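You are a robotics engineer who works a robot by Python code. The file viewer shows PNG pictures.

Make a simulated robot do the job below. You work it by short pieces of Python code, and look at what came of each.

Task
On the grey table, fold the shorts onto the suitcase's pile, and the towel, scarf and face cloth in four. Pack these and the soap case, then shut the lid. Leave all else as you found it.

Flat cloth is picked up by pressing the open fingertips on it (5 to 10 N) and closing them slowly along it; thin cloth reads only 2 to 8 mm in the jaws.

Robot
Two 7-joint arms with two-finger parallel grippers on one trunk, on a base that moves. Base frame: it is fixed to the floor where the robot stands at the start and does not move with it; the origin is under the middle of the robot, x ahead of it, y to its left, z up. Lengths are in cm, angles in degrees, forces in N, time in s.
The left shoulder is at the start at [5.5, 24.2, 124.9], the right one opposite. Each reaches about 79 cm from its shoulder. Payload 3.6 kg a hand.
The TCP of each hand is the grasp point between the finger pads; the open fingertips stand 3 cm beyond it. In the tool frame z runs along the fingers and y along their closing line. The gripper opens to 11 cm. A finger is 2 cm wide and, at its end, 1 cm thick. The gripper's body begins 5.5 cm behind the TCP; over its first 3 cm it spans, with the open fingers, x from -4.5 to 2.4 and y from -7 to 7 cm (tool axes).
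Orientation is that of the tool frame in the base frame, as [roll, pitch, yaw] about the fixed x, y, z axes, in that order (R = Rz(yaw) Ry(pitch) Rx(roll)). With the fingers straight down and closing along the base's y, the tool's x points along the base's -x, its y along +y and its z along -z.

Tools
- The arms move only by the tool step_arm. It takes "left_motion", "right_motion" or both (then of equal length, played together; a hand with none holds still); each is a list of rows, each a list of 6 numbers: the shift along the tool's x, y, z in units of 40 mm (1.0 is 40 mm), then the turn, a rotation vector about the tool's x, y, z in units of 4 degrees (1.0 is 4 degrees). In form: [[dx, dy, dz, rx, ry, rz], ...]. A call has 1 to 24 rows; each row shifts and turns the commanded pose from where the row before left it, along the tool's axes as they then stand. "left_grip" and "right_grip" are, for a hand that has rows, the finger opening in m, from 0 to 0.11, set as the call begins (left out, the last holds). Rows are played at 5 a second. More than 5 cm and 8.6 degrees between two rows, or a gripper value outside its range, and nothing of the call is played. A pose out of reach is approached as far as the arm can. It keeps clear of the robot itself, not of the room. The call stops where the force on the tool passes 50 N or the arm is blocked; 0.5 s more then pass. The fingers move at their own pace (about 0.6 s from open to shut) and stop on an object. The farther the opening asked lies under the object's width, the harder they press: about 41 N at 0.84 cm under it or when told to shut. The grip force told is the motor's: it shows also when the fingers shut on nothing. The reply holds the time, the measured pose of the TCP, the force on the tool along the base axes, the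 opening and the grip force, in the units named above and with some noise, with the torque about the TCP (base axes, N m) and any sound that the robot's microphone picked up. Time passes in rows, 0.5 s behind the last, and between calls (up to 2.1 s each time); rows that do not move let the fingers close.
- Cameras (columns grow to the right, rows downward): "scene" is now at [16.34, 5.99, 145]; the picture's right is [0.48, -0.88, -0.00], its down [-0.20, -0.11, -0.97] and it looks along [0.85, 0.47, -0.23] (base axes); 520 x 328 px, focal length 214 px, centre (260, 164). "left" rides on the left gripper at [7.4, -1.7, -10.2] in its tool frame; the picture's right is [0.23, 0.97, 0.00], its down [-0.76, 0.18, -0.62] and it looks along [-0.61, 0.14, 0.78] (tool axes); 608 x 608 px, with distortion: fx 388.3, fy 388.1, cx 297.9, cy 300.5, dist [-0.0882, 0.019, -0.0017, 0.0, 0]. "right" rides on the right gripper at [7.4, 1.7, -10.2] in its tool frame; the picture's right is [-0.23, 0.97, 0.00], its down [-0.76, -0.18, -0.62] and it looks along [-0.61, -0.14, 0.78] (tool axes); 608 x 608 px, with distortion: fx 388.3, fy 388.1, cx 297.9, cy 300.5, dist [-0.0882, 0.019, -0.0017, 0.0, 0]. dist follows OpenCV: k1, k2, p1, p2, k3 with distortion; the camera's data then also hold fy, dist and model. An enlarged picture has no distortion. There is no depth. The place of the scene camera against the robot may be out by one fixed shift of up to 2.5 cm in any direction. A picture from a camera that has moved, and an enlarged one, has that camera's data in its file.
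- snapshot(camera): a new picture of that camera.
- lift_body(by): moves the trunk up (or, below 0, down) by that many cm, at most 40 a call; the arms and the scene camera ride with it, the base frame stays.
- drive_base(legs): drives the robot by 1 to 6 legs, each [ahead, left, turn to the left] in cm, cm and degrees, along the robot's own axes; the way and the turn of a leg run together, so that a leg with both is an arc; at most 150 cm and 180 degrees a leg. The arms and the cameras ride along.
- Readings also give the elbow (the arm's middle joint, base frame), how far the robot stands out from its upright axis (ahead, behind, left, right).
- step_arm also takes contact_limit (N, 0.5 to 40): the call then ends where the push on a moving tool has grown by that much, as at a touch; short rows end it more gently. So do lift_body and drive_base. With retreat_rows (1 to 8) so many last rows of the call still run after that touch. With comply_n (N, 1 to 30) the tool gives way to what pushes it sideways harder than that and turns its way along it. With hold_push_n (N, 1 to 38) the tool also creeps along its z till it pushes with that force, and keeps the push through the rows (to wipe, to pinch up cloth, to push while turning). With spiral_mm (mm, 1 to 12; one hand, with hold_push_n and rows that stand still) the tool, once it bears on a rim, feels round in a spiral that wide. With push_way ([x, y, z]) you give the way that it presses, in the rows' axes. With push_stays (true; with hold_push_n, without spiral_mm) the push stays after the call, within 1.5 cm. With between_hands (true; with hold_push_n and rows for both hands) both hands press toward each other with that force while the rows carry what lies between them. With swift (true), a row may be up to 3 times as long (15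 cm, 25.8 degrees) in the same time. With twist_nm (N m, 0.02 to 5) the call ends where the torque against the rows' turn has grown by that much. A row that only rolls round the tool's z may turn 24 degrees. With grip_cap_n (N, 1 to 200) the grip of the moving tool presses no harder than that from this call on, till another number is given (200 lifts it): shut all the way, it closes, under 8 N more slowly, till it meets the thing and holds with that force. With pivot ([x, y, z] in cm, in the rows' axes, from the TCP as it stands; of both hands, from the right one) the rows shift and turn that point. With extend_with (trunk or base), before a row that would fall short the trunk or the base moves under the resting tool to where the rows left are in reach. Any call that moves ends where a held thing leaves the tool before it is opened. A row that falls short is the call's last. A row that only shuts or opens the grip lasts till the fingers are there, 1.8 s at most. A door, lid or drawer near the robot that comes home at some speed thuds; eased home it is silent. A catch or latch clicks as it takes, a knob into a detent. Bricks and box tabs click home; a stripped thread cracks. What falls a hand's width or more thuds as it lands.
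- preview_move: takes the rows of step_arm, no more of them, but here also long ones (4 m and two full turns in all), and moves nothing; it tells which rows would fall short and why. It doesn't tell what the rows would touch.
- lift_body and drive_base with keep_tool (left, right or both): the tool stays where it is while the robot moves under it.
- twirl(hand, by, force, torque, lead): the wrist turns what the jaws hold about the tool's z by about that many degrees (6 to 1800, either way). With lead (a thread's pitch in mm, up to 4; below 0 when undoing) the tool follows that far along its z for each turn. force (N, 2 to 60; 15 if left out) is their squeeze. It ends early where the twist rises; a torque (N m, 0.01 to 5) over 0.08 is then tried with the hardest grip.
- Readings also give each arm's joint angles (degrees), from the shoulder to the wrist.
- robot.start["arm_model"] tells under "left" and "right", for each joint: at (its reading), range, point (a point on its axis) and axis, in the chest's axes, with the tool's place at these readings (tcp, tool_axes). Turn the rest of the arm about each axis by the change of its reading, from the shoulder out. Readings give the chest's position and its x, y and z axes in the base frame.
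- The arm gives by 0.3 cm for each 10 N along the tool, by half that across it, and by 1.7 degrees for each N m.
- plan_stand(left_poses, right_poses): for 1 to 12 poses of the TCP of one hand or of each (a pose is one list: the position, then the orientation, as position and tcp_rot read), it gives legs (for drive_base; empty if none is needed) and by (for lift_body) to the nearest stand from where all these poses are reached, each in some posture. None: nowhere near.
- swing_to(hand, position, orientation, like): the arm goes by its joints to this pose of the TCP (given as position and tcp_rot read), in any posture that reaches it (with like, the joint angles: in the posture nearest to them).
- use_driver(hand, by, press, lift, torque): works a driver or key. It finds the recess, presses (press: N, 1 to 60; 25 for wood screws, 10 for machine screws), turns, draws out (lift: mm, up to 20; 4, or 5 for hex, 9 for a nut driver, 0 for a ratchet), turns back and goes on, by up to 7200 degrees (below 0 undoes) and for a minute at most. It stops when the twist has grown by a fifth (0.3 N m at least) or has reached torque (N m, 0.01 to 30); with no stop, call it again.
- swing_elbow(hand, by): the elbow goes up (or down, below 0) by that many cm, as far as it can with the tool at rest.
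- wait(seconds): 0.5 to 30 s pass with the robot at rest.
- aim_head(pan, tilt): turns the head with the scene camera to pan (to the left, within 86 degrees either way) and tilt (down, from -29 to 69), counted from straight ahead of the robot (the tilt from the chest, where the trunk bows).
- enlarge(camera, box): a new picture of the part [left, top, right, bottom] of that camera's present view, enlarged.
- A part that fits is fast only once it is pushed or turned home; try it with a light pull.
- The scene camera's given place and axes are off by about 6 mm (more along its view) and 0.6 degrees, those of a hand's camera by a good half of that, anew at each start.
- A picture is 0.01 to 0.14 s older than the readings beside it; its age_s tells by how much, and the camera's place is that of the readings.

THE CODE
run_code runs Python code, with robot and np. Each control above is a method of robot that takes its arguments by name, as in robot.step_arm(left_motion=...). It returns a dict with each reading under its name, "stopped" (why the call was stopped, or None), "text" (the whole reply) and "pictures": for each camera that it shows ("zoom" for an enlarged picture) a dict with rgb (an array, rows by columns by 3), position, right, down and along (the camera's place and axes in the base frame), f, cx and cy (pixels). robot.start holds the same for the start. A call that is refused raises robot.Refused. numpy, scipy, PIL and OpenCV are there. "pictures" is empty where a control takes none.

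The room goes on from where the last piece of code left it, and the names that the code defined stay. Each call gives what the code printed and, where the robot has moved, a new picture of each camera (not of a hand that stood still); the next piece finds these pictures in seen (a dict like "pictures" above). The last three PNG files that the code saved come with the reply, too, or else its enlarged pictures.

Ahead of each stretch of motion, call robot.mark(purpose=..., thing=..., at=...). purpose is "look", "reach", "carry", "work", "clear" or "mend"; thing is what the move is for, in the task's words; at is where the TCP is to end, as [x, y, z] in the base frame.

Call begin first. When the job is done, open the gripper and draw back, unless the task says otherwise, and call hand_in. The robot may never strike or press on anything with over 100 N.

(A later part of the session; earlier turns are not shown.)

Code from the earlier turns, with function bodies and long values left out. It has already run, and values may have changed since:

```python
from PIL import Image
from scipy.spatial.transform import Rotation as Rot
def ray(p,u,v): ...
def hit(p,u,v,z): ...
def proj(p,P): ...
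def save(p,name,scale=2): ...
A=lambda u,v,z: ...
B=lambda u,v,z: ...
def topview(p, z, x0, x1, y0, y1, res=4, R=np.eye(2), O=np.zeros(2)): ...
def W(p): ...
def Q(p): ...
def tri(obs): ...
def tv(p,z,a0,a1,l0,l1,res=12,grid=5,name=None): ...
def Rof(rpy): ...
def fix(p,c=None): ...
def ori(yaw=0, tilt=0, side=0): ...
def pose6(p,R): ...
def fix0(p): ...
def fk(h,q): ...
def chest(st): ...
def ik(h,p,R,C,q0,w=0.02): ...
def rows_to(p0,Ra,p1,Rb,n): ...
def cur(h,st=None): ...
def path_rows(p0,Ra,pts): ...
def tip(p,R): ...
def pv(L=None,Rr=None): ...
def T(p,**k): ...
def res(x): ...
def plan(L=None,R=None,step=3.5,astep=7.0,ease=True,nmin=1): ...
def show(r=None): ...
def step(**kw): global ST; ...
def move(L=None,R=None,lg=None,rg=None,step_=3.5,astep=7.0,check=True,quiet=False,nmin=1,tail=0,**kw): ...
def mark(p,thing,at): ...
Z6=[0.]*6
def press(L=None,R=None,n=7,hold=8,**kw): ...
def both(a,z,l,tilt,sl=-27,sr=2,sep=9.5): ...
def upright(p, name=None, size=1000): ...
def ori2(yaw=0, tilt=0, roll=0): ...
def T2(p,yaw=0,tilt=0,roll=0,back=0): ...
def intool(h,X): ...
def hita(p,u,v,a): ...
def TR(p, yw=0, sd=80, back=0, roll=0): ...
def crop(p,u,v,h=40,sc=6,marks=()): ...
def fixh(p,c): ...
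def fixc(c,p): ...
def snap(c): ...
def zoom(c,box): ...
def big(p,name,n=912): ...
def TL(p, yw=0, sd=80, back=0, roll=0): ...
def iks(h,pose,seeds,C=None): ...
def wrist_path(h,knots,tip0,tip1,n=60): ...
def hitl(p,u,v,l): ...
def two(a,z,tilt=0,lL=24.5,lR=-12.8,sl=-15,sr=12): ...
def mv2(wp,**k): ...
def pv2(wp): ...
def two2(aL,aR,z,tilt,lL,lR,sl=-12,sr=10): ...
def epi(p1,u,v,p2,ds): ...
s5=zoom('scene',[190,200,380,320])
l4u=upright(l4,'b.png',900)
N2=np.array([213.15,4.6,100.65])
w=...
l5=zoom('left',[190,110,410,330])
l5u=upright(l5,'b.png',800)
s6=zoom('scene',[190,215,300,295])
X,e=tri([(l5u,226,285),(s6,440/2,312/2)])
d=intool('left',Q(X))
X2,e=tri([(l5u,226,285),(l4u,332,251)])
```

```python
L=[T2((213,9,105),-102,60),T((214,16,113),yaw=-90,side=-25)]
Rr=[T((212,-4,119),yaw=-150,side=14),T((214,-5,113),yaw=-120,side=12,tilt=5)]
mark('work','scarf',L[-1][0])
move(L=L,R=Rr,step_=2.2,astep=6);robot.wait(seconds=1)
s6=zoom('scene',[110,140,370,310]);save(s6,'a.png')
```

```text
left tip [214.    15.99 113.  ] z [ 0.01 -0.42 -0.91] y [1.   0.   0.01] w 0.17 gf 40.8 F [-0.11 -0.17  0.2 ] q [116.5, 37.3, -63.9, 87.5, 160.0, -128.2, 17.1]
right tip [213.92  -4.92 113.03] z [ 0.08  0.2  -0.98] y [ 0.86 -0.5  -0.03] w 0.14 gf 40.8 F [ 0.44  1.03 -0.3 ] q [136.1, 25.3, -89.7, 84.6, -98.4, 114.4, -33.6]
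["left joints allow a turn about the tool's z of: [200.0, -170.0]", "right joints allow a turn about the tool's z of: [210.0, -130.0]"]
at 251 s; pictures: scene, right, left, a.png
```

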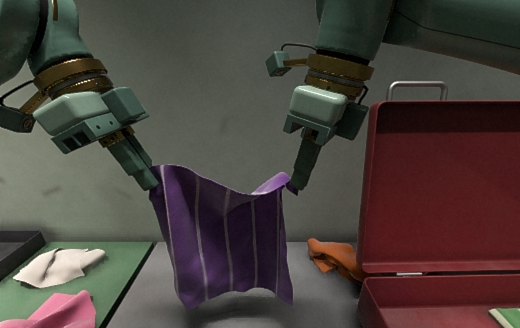

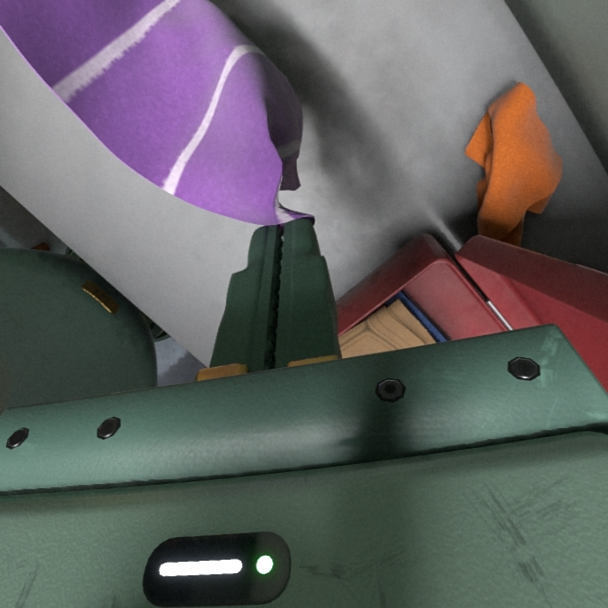

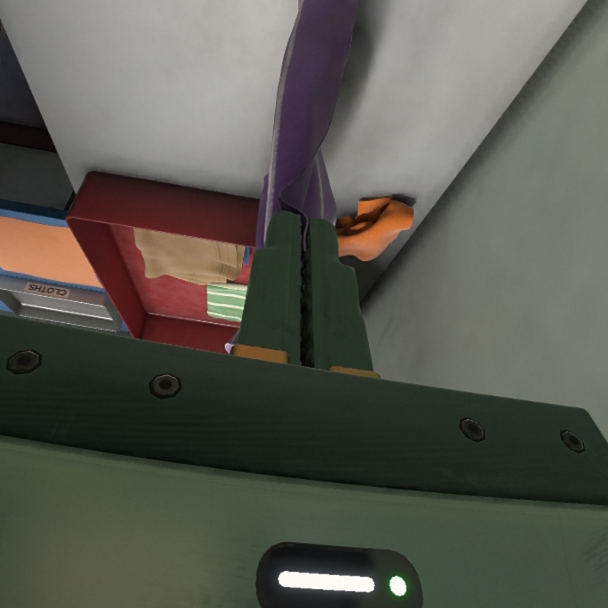

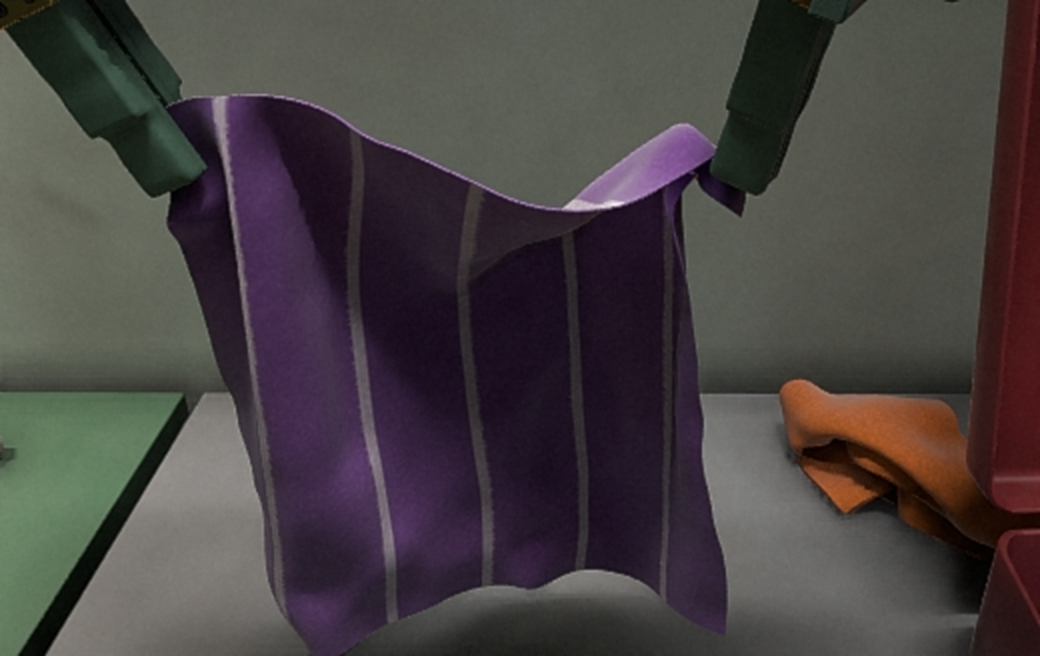

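```python
s7=zoom('scene',[255,160,335,215]);save(s7,'a.png')
r4=zoom('right',[230,140,350,260]);big(r4,'b.png',800)
for nm,(u,v) in dict(s1=(278,602),s2=(392,622),s3=(488,586),s4=(581,570),s5=(663,598),cR=(726,633),cL=(322,660)).items(): print(nm,hita(s6,u/2,v/2,214))
```

```text
s1 [214.    15.72  89.54]
s2 [214.    10.44  88.1 ]
s3 [214.     5.66  90.63]
s4 [214.     1.27  91.71]
s5 [214.    -2.6   89.78]
cR [214.    -5.74  87.25]
cL [214.    14.2   85.28]
at 252 s; pictures: a.png, b.png
```

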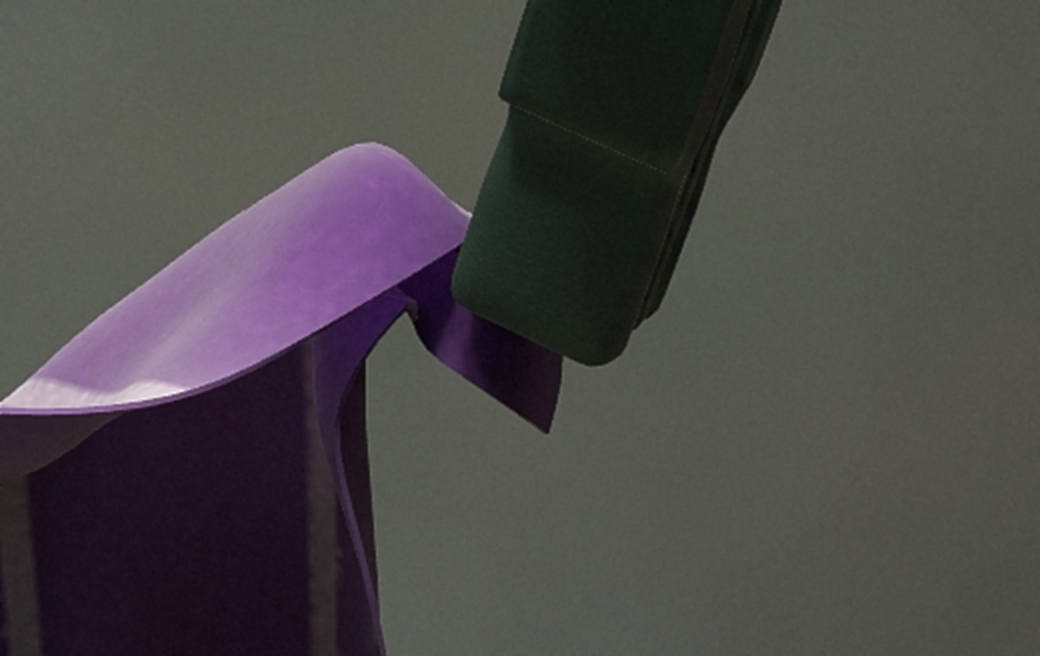

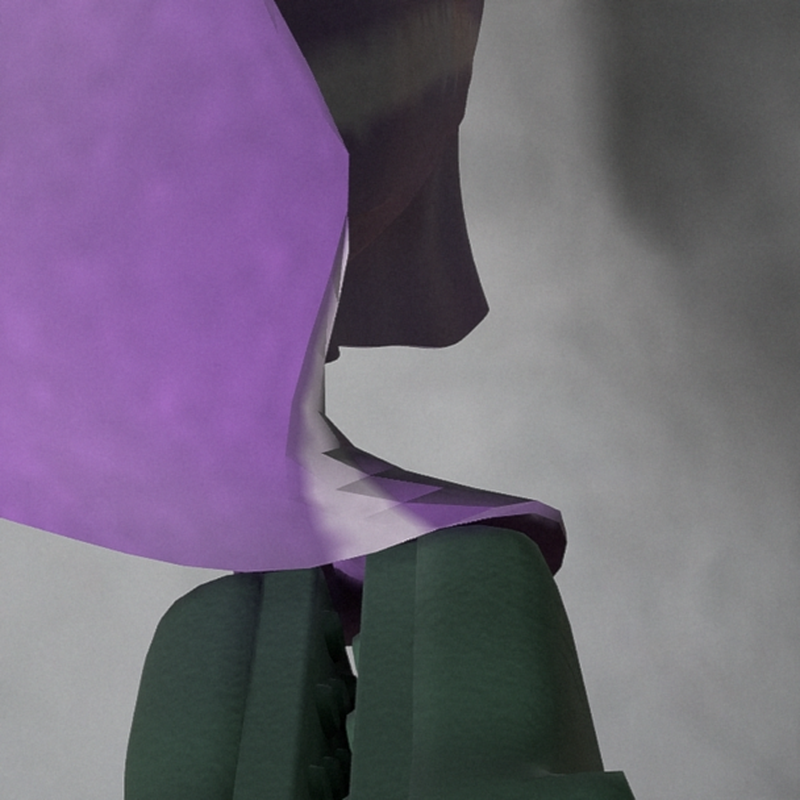

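```python
def two3(aL,aR,z,tilt,lL,lR,sl=-18,sr=14,dzL=0):
    return T((aL,lL,z+dzL),yaw=-90,side=sl,tilt=tilt),T((aR,lR,z),yaw=-100,side=sr,tilt=tilt)
wp=[two3(221,221,111,12,17.3,-7,dzL=-1)]
print(pv2(wp+[two3(218,218,106.5,14,17.3,-7),two3(210,210,102,12,17.3,-7),two3(203,203,96.5,0,17.3,-7),two3(204,204,93,-8,17.3,-7),two3(210,210,89,-20,17.3,-7),two3(215,215,82.6,-30,17.3,-7)]))
mark('work','scarf',wp[0][0][0])
r=robot.aim_head(pan=0,tilt=42);ST=dict(r)
mv2(wp,step_=1.6)
s6=zoom('scene',[140,70,360,240]);save(s6,'a.png')
```

```text
every row is in reach
left tip [220.89  17.33 109.92] z [ 0.2  -0.3  -0.93] y [0.98 0.06 0.19] w 0.17 gf 41.2 F [-0.22 -0.33  0.2 ] q [112.0, 33.6, -62.2, 83.7, 140.3, -126.8, 10.3]
right tip [221.01  -7.05 111.02] z [ 0.21  0.24 -0.95] y [ 0.96 -0.22  0.15] w 0.14 gf 41.3 F [0.55 1.19 0.  ] q [132.1, 26.5, -91.8, 78.8, -101.8, 105.2, -56.8]
["left joints allow a turn about the tool's z of: [210.0, -200.0]", "right joints allow a turn about the tool's z of: [250.0, -110.0]"]
at 255 s; pictures: scene, right, left, a.png
```

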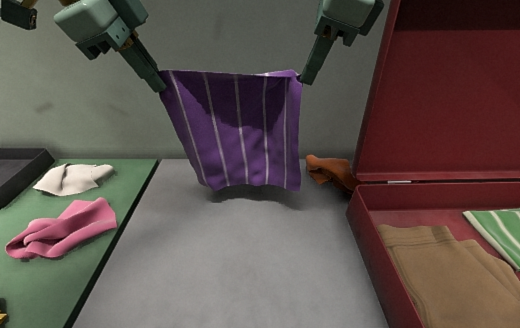

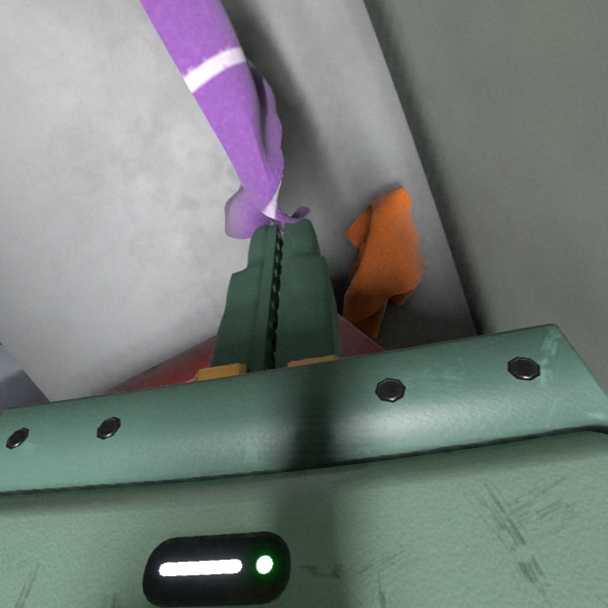

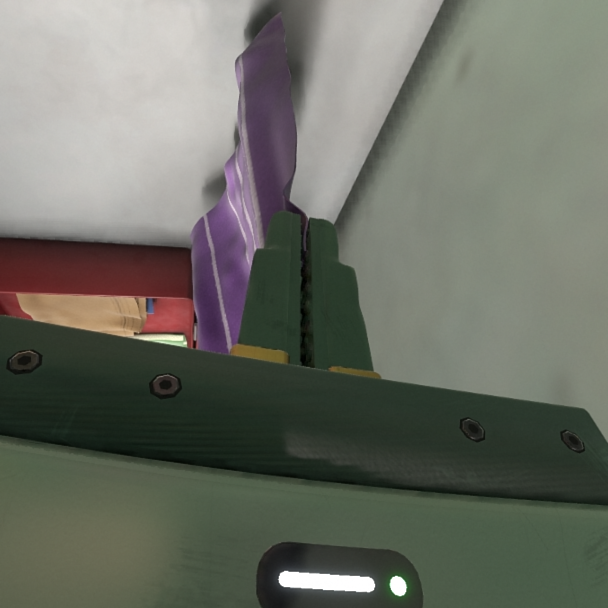

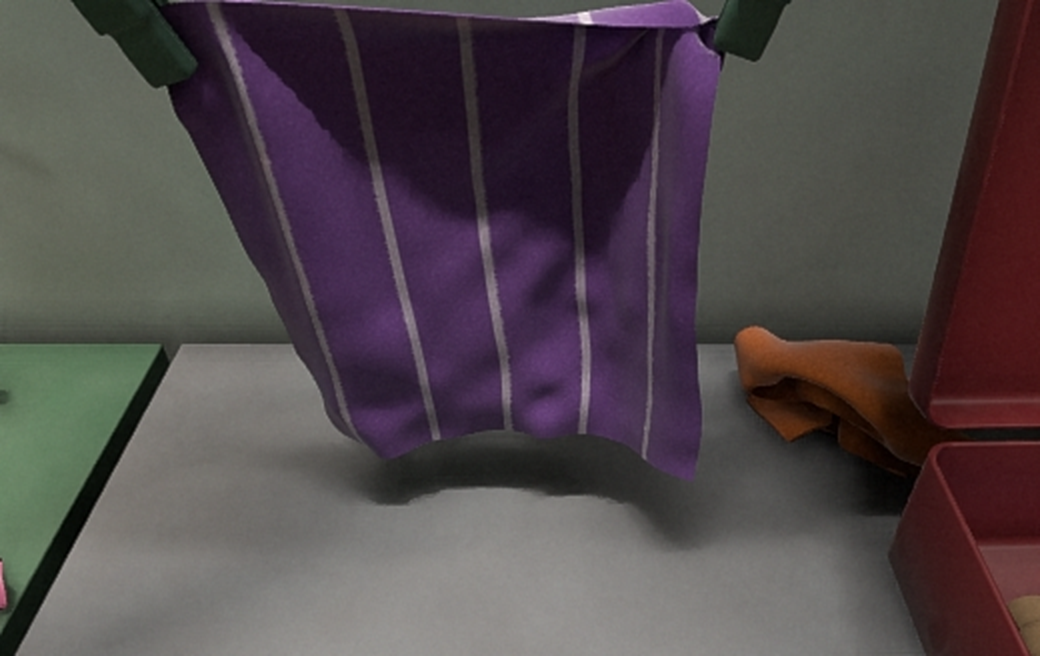

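```python
wp=[two3(220,220,107,14,17.6,-7.1,dzL=-1),two3(215,215,103.8,14,17.6,-7.1,dzL=-1),two3(209,209,100.3,10,17.6,-7.1,dzL=-1),two3(203,203,96.3,0,17.6,-7.1,dzL=-1)]
mark('work','scarf',wp[-1][0][0])
mv2(wp,step_=1.8)
a=tv(snap('left'),80.1,196,228,-16,26,18,grid=2);b=tv(snap('right'),80.1,196,228,-16,26,18,grid=2);c=tv(snap('scene'),80.1,196,228,-16,26,18,grid=2)
Image.fromarray(np.vstack([np.hstack([a,b]),np.hstack([c,c*0])])).save('t.png')
```

```text
left tip [203.    17.56  95.32] z [ 0.   -0.31 -0.95] y [1.   0.01 0.  ] w 0.17 gf 41.4 F [-0.03 -0.22  0.5 ] q [92.1, 53.2, -61.6, 129.2, 137.4, -111.9, 22.9]
right tip [203.06  -7.07  96.3 ] z [ 0.    0.24 -0.97] y [ 0.99 -0.17 -0.04] w 0.14 gf 40.9 F [ 0.14  0.75 -0.1 ] q [117.5, 41.9, -88.3, 125.3, -102.5, 94.6, -24.7]
["left joints allow a turn about the tool's z of: [230.0, -190.0]", "right joints allow a turn about the tool's z of: [200.0, -140.0]"]
at 259 s; pictures: scene, right, left, t.png
```

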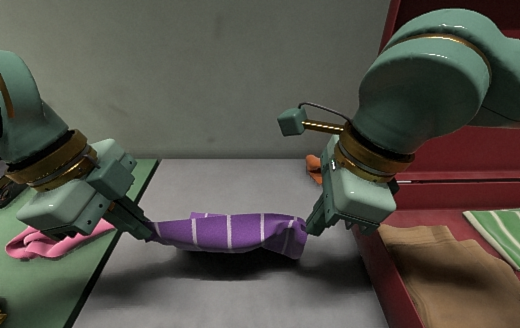

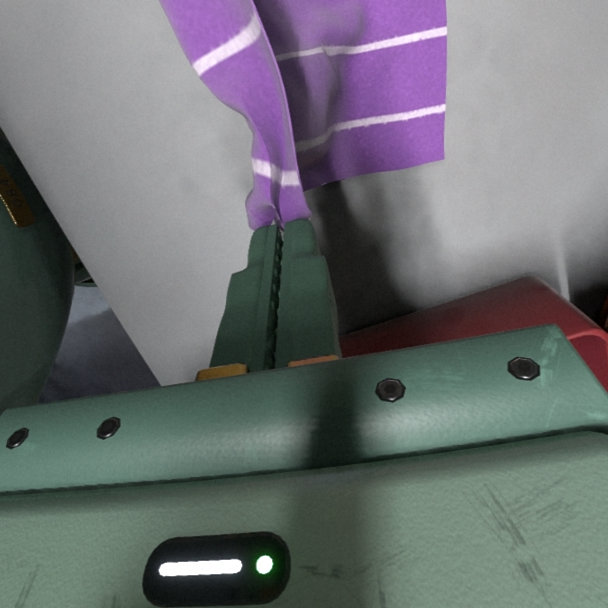

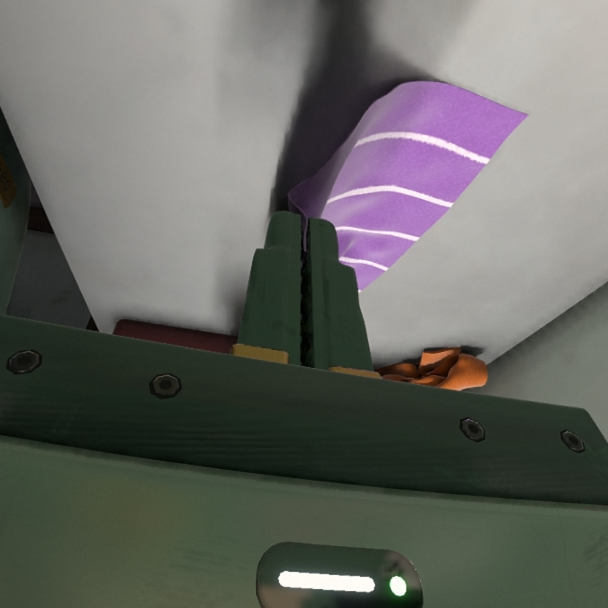

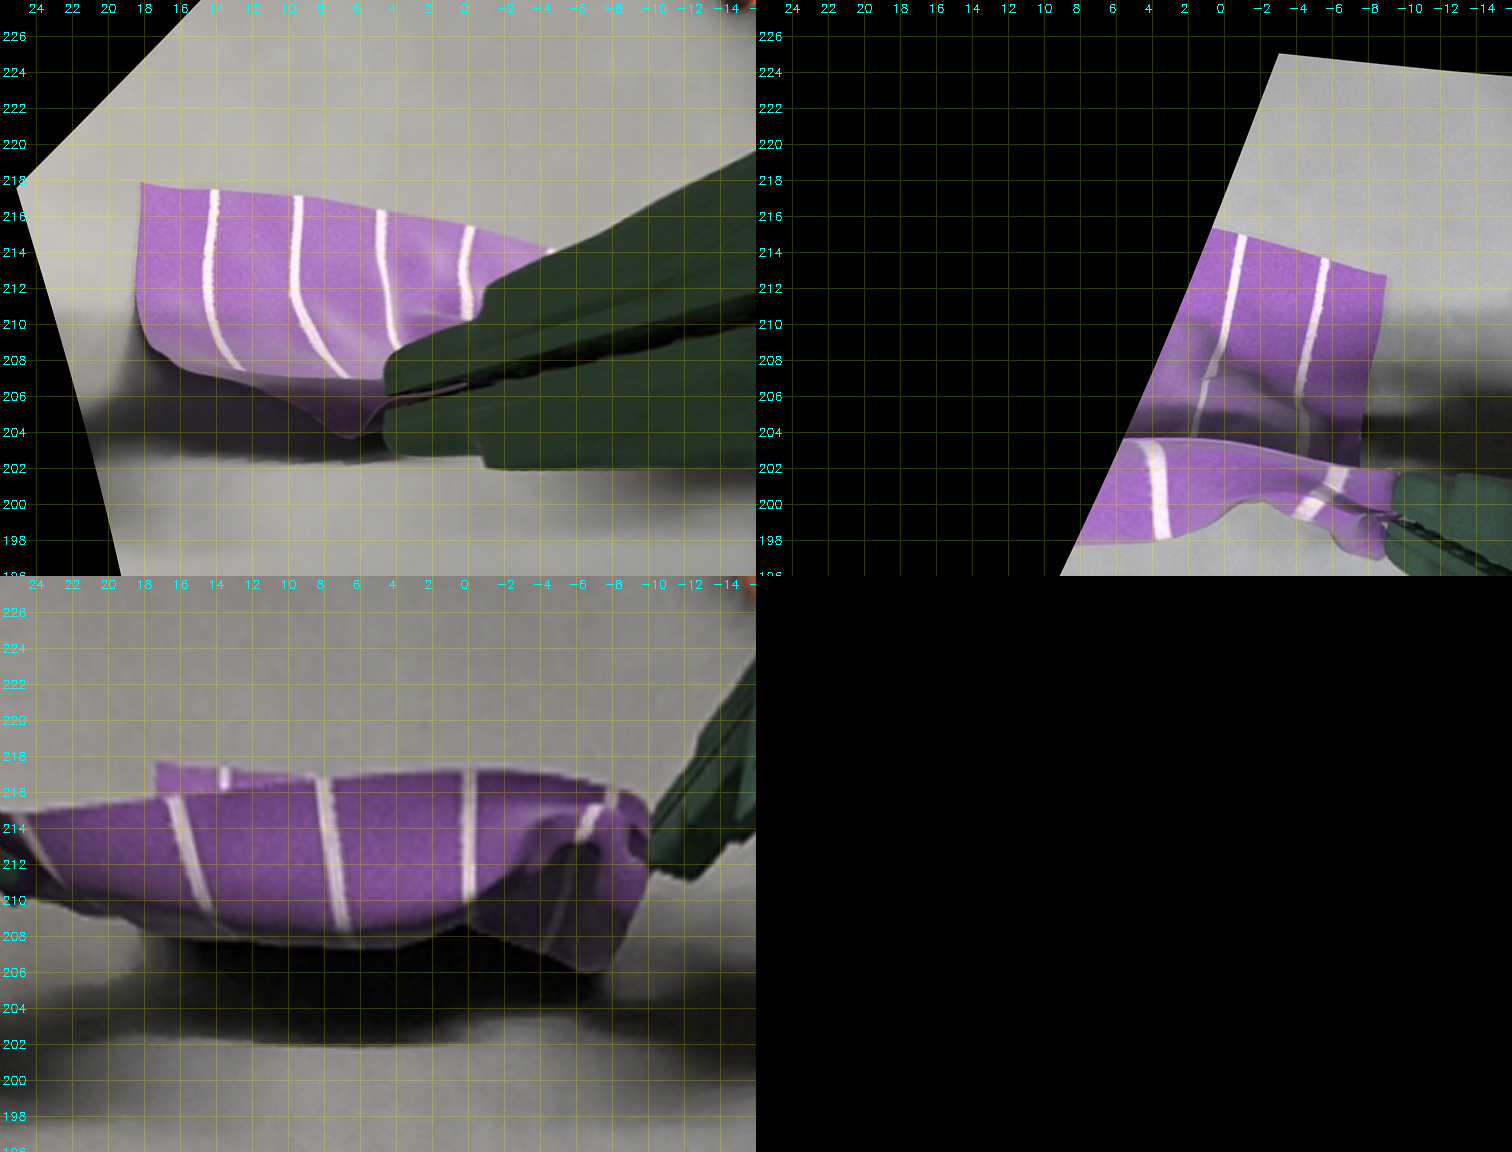

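```python
def two4(aL,aR,z,tilt,lL,lR,yw=-8,sl=-14,sr=12):
    Y=Rot.from_euler('z',yw,degrees=True).as_matrix()
    a=Y@ori(yaw=-90,side=sl,tilt=tilt);b=Y@ori(yaw=-95,side=sr,tilt=tilt)
    return (tip((aL,lL,z),a),a),(tip((aR,lR,z),b),b)
wp=[two4(203.5,200.5,93.5,-8,17.9,-6.7,-4),two4(209,204.5,89.5,-20,17.5,-6.9),two4(214,209,85.5,-28,17,-7.3),two4(216,211.2,82.6,-30,16.8,-7.6)]
mark('work','scarf',wp[-1][0][0])
mv2(wp,step_=1.5)
s6=zoom('scene',[150,170,350,300]);save(s6,'a.png')
```

```text
left tip [215.98  16.75  82.57] z [-0.52 -0.13 -0.84] y [ 0.84 -0.24 -0.48] w 0.17 gf 40.7 F [-0.28 -0.42  0.4 ] q [90.0, 19.4, -78.5, 55.9, 155.0, -139.8, -9.0]
right tip [211.18  -7.6   82.58] z [-0.47  0.25 -0.85] y [ 0.86 -0.11 -0.51] w 0.14 gf 40.8 F [ 0.44  1.03 -0.1 ] q [100.4, 26.8, -100.0, 78.3, -91.2, 102.9, -64.9]
["left joints allow a turn about the tool's z of: [180.0, -200.0]", "right joints allow a turn about the tool's z of: [230.0, -100.0]"]
at 263 s; pictures: scene, right, left, a.png
```

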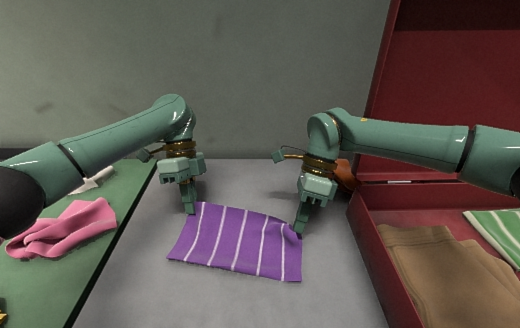

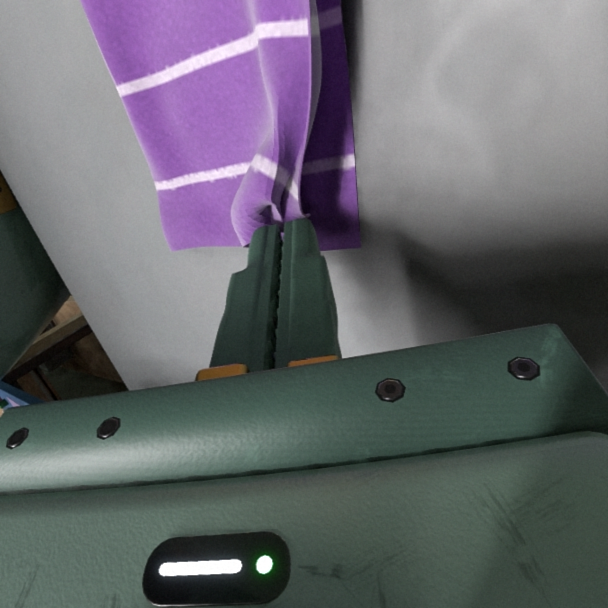

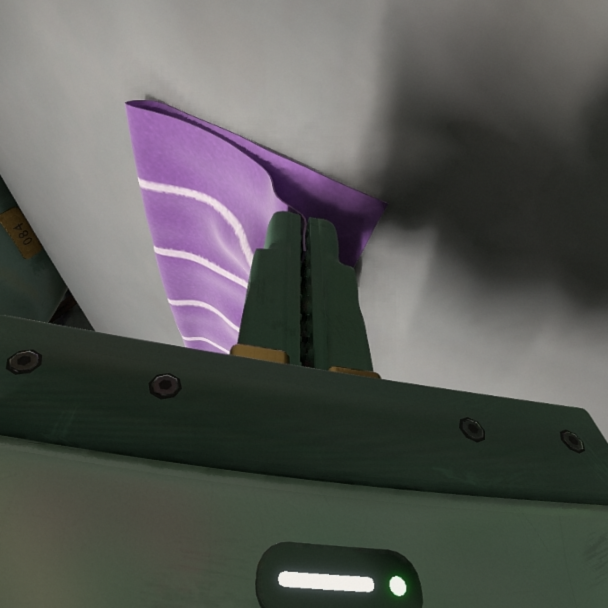

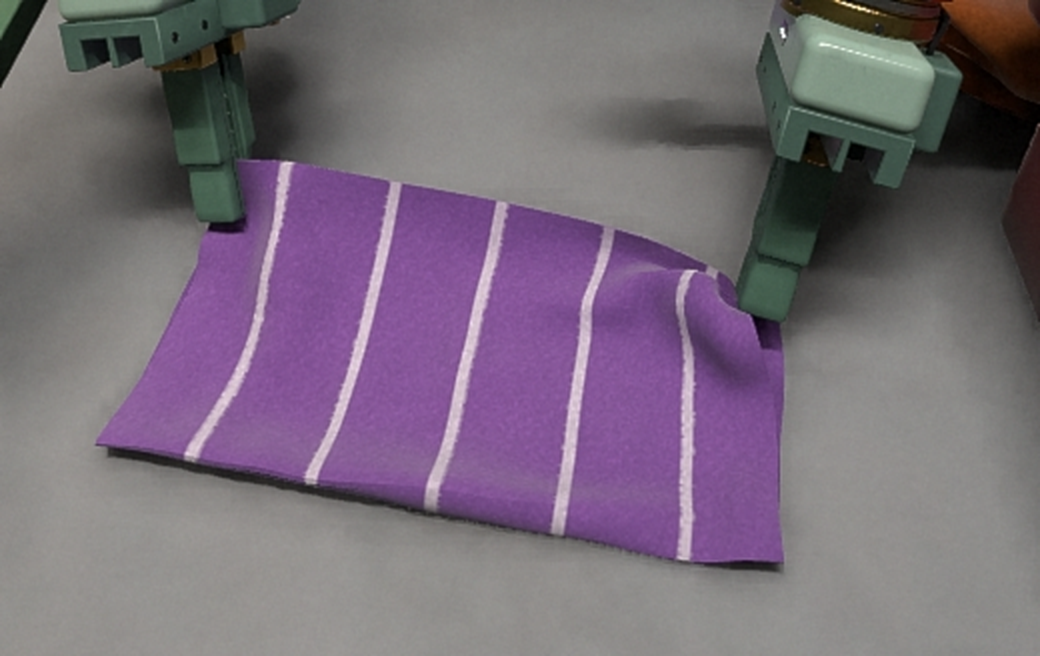

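```python
w=two4(216.1,212,82.4,-30,16.8,-7.9);move(L=[w[0]],R=[w[1]],quiet=True)
mark('clear','scarf',(214,29,99))
step(left_motion=[Z6]*2,right_motion=[Z6]*2,left_grip=0.03,right_grip=0.03)
mark('reach','scarf',(208.5,5.5,90))
L=[T((219,17.3,85),yaw=-95,side=-14,tilt=-28),T((216,23,92),yaw=-90,side=-35,tilt=-12),T((211,29,98),yaw=-90,side=-62)]
Rr=[T((214.5,-8.5,85),yaw=-100,side=12,tilt=-27),T((213,-3,91),yaw=-55,tilt=-10,side=5),T2((208.5,5.5,87),-10,5)]
move(L=L,R=Rr)
s4=zoom('scene',[150,170,350,300]);a=tv(s4,80.4,194,222,-14,24,22,grid=2);b=tv(snap('right'),80.4,194,222,-14,24,22,grid=2)
Image.fromarray(np.vstack([a,b])).save('t.png')
```

```text
left tip [211.05  29.1   97.98] z [-0.01 -0.88 -0.47] y [ 1. -0. -0.] w 2.96 gf 0.0 F [ 0.14 -0.33  0.4 ] q [57.4, 67.7, -32.0, 96.3, 163.4, -98.3, -38.0]
right tip [208.6    5.44  87.01] z [ 0.08 -0.01 -1.  ] y [0.18 0.98 0.  ] w 3.03 gf 0.1 F [ 0.33  0.5  -0.1 ] q [116.1, 5.7, -104.2, 97.7, -111.2, 91.3, -106.5]
["left joints allow a turn about the tool's z of: [180.0, -210.0]", "right joints allow a turn about the tool's z of: [300.0, -60.0]", 'the right forearm leant on something, up to 9 N']
at 268 s; pictures: scene, right, left, t.png
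```

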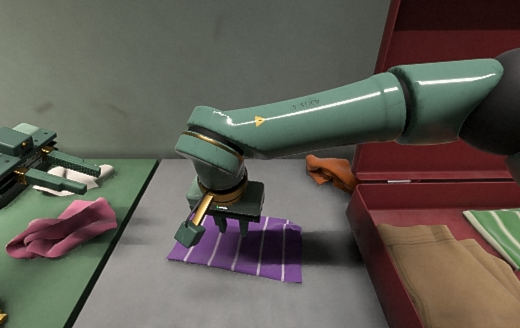

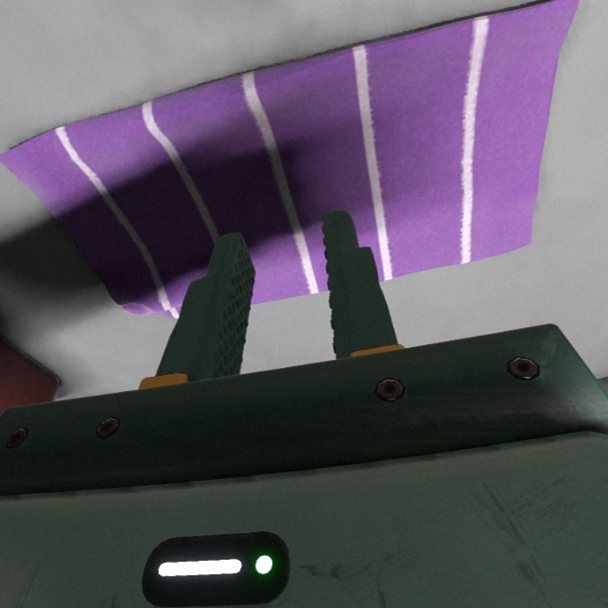

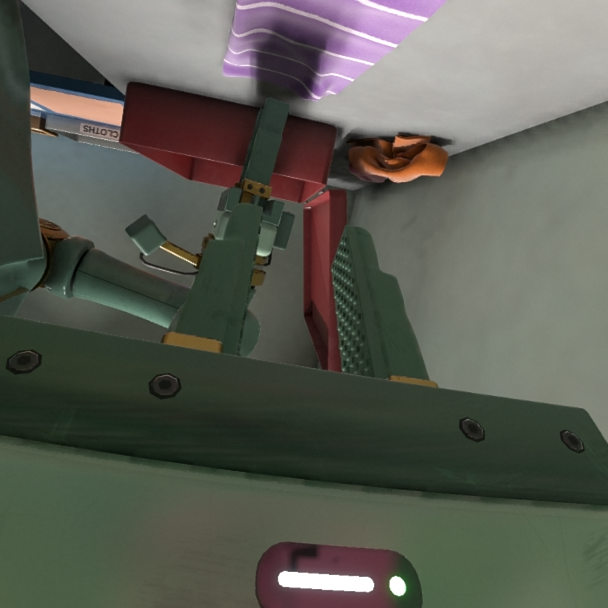

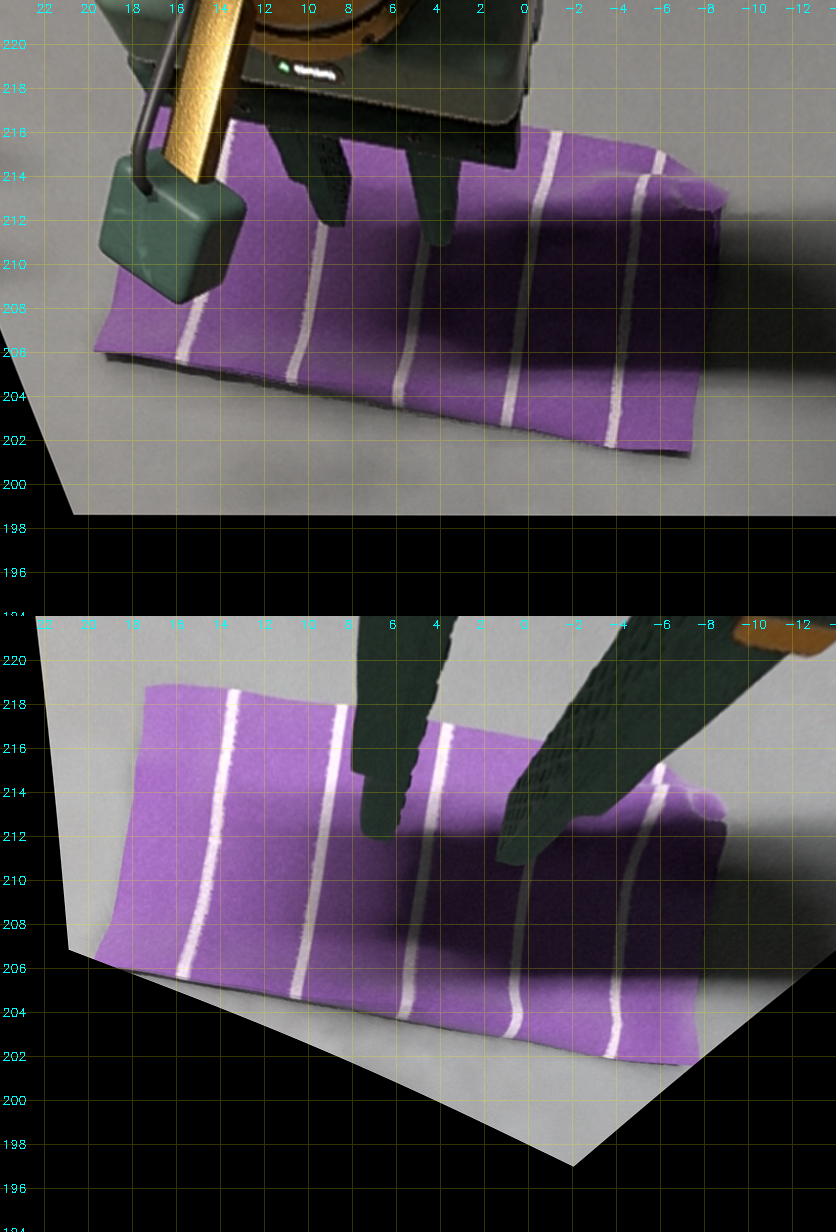

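```python
s7=zoom('scene',[265,205,335,250]);save(s7,'a.png')
r4=upright(zoom('right',[90,230,230,370]),'b.png',800)
l7=upright(zoom('left',[260,30,380,150]),'c.png',800)
sn=snap('scene');print('hinge',Q(hit(sn,399,182,88.85)),'rim corner',Q(hit(sn,358,184,88.1)))
```

```text
hinge [219.32 -30.65  88.85] rim corner [219.45 -21.74  88.1 ]
at 268 s; pictures: a.png, b.png, c.png
```

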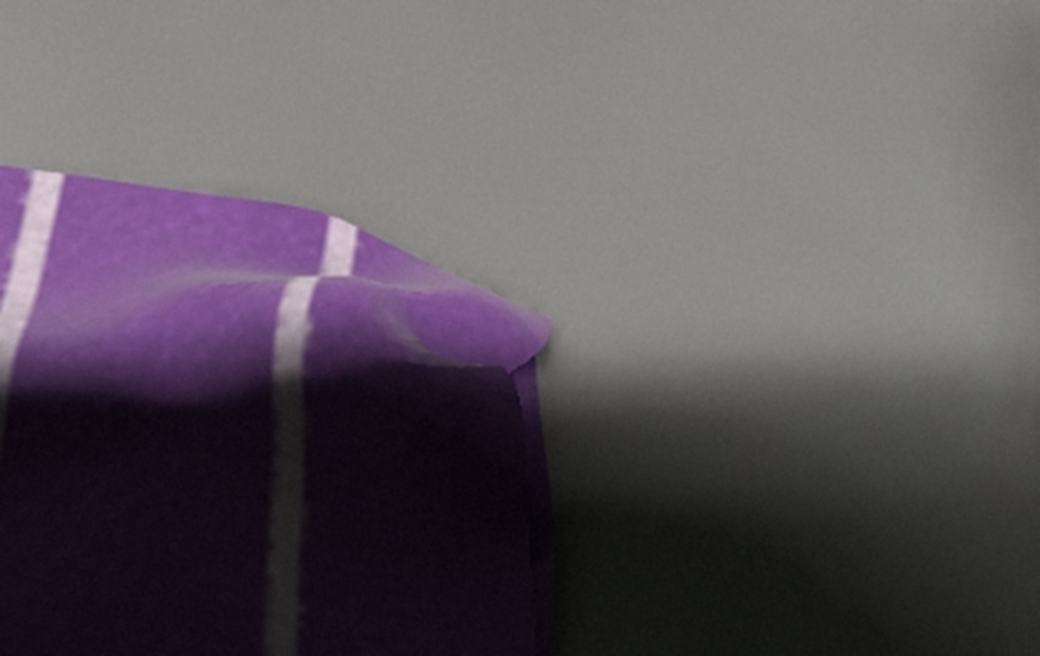

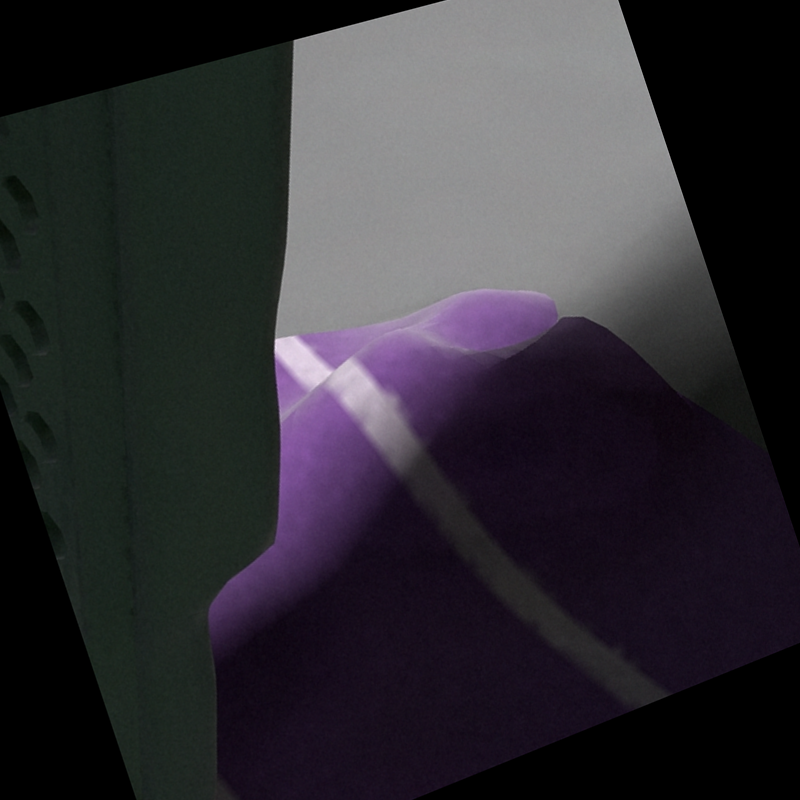

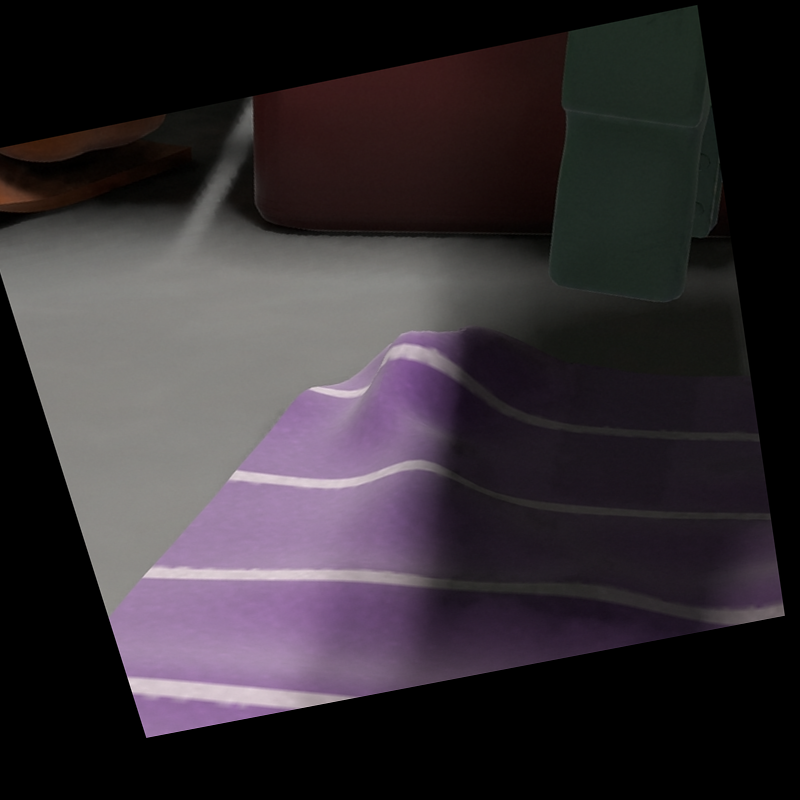

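```python
mark('reach','scarf',(210.2,4.9,83.2))
move(R=[T2((210.1,4.9,81.5),-10,0)],rg=6,step_=1.8,quiet=True)
r=press(R=[],n=8,hold=7)
mark('work','scarf',(207,3,101))
r=step(right_motion=[Z6]*7,right_grip=0,hold_push_n=8,grip_cap_n=35);show()
move(R=[T2((210,4.9,88),-10,0),T2((208,3,98),-15,0)],step_=2.0)
l5=zoom('left',[130,40,430,340]);upright(l5,'b.png',800);
```

```text
left tip [210.99  29.1   97.99] z [-0.01 -0.88 -0.47] y [ 1. -0. -0.] w 2.96 gf 0.1 F [-0.19 -0.11  0.1 ] q [57.5, 67.6, -32.0, 96.3, 163.3, -98.4, -37.9]
right tip [210.05   4.99  80.28] z [ 0.  0. -1.] y [0.17 0.99 0.01] w 0.24 gf 40.8 F [-0.28  2.11  8.6 ] q [107.7, 5.4, -107.8, 90.1, -110.9, 85.8, -111.8]
["right joints allow a turn about the tool's z of: [310.0, -60.0]"]
left tip [211.05  29.1   97.96] z [-0.   -0.88 -0.47] y [ 1. -0. -0.] w 2.96 gf 0.1 F [ 0.06 -0.28  0.1 ] q [57.5, 67.6, -32.0, 96.3, 163.3, -98.4, -37.9]
right tip [208.03   3.07  97.72] z [-0.   -0.01 -1.  ] y [ 0.26  0.97 -0.01] w 0.24 gf 40.9 F [ 0.19  0.83 -0.2 ] q [127.4, 10.6, -98.5, 95.7, -98.9, 102.1, -114.6]
["right joints allow a turn about the tool's z of: [320.0, -50.0]"]
at 277 s; pictures: scene, right, b.png
```

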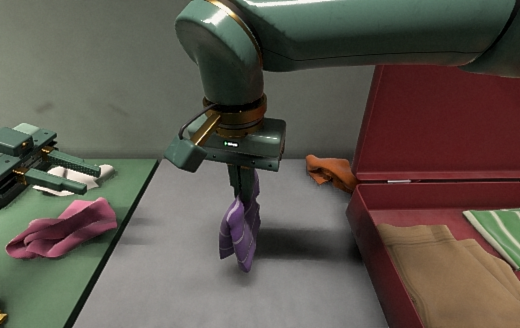

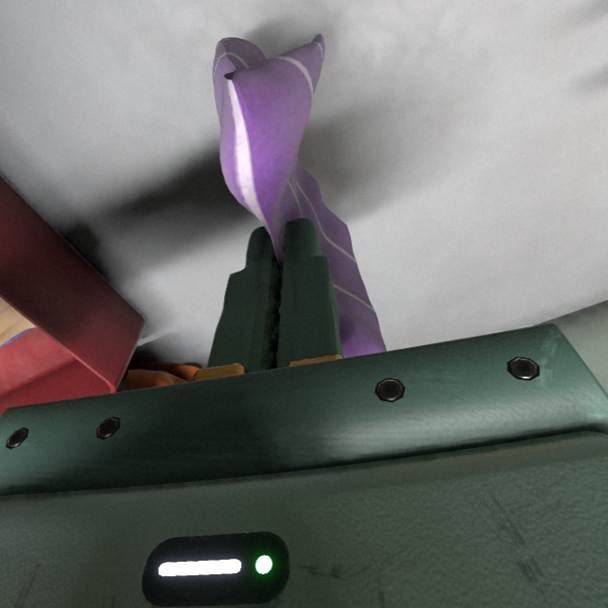

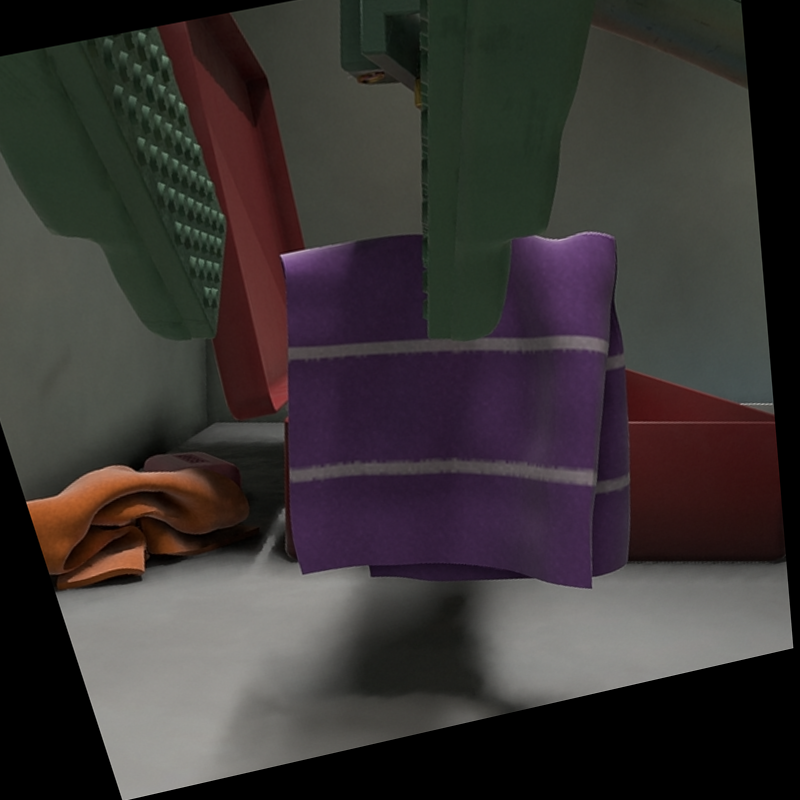

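```python
mark('carry','scarf',(195,-60,88))
r=robot.aim_head(pan=-35,tilt=42);ST=dict(r)
move(R=[T2((207,-8,101.5),-45,0),T((204,-30,102),yaw=-100,tilt=3)],step_=3)
sn=snap('scene');u,v=proj(sn,W((204,-30,96)));print(u,v)
s7=zoom('scene',[max(0,u-90),max(0,v-60),min(520,u+90),min(328,v+60)]);save(s7,'a.png')
```

```text
left tip [211.04  29.08  97.97] z [-0.   -0.88 -0.47] y [ 1. -0. -0.] w 2.96 gf 0.0 F [ 0.17 -0.11  0.1 ] q [57.5, 67.6, -32.0, 96.3, 163.3, -98.4, -37.9]
right tip [203.88 -30.05 101.86] z [ 0.05  0.   -1.  ] y [ 0.98 -0.18  0.05] w 0.24 gf 40.2 F [0.5  0.75 0.1 ] q [143.6, 70.5, -106.4, 121.8, -112.6, 123.3, -71.4]
["right joints allow a turn about the tool's z of: [250.0, -100.0]"]
304.5784446207068 168.05924813699212
at 282 s; pictures: scene, right, a.png
```

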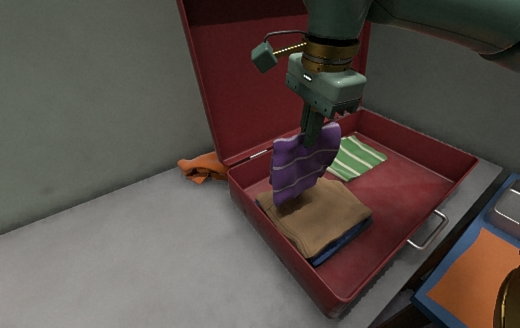

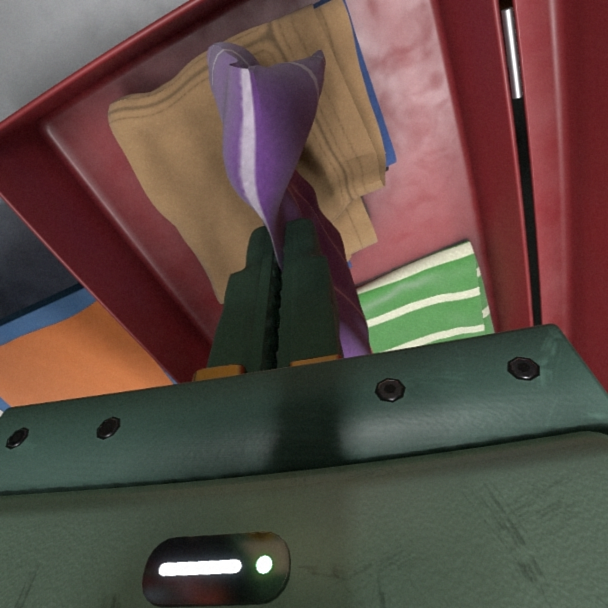

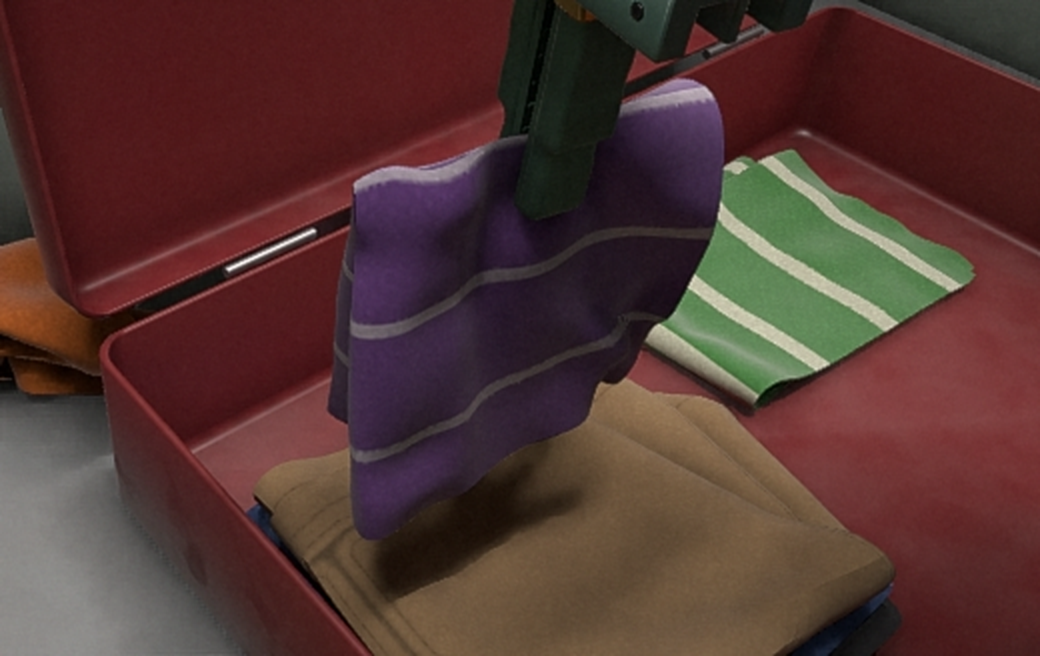

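```python
s7=zoom('scene',[300,145,350,190]);save(s7,'a.png')
l7=upright(zoom('left',[200,100,360,260]),'c.png',800)
```

```text
at 283 s; pictures: a.png, c.png
```

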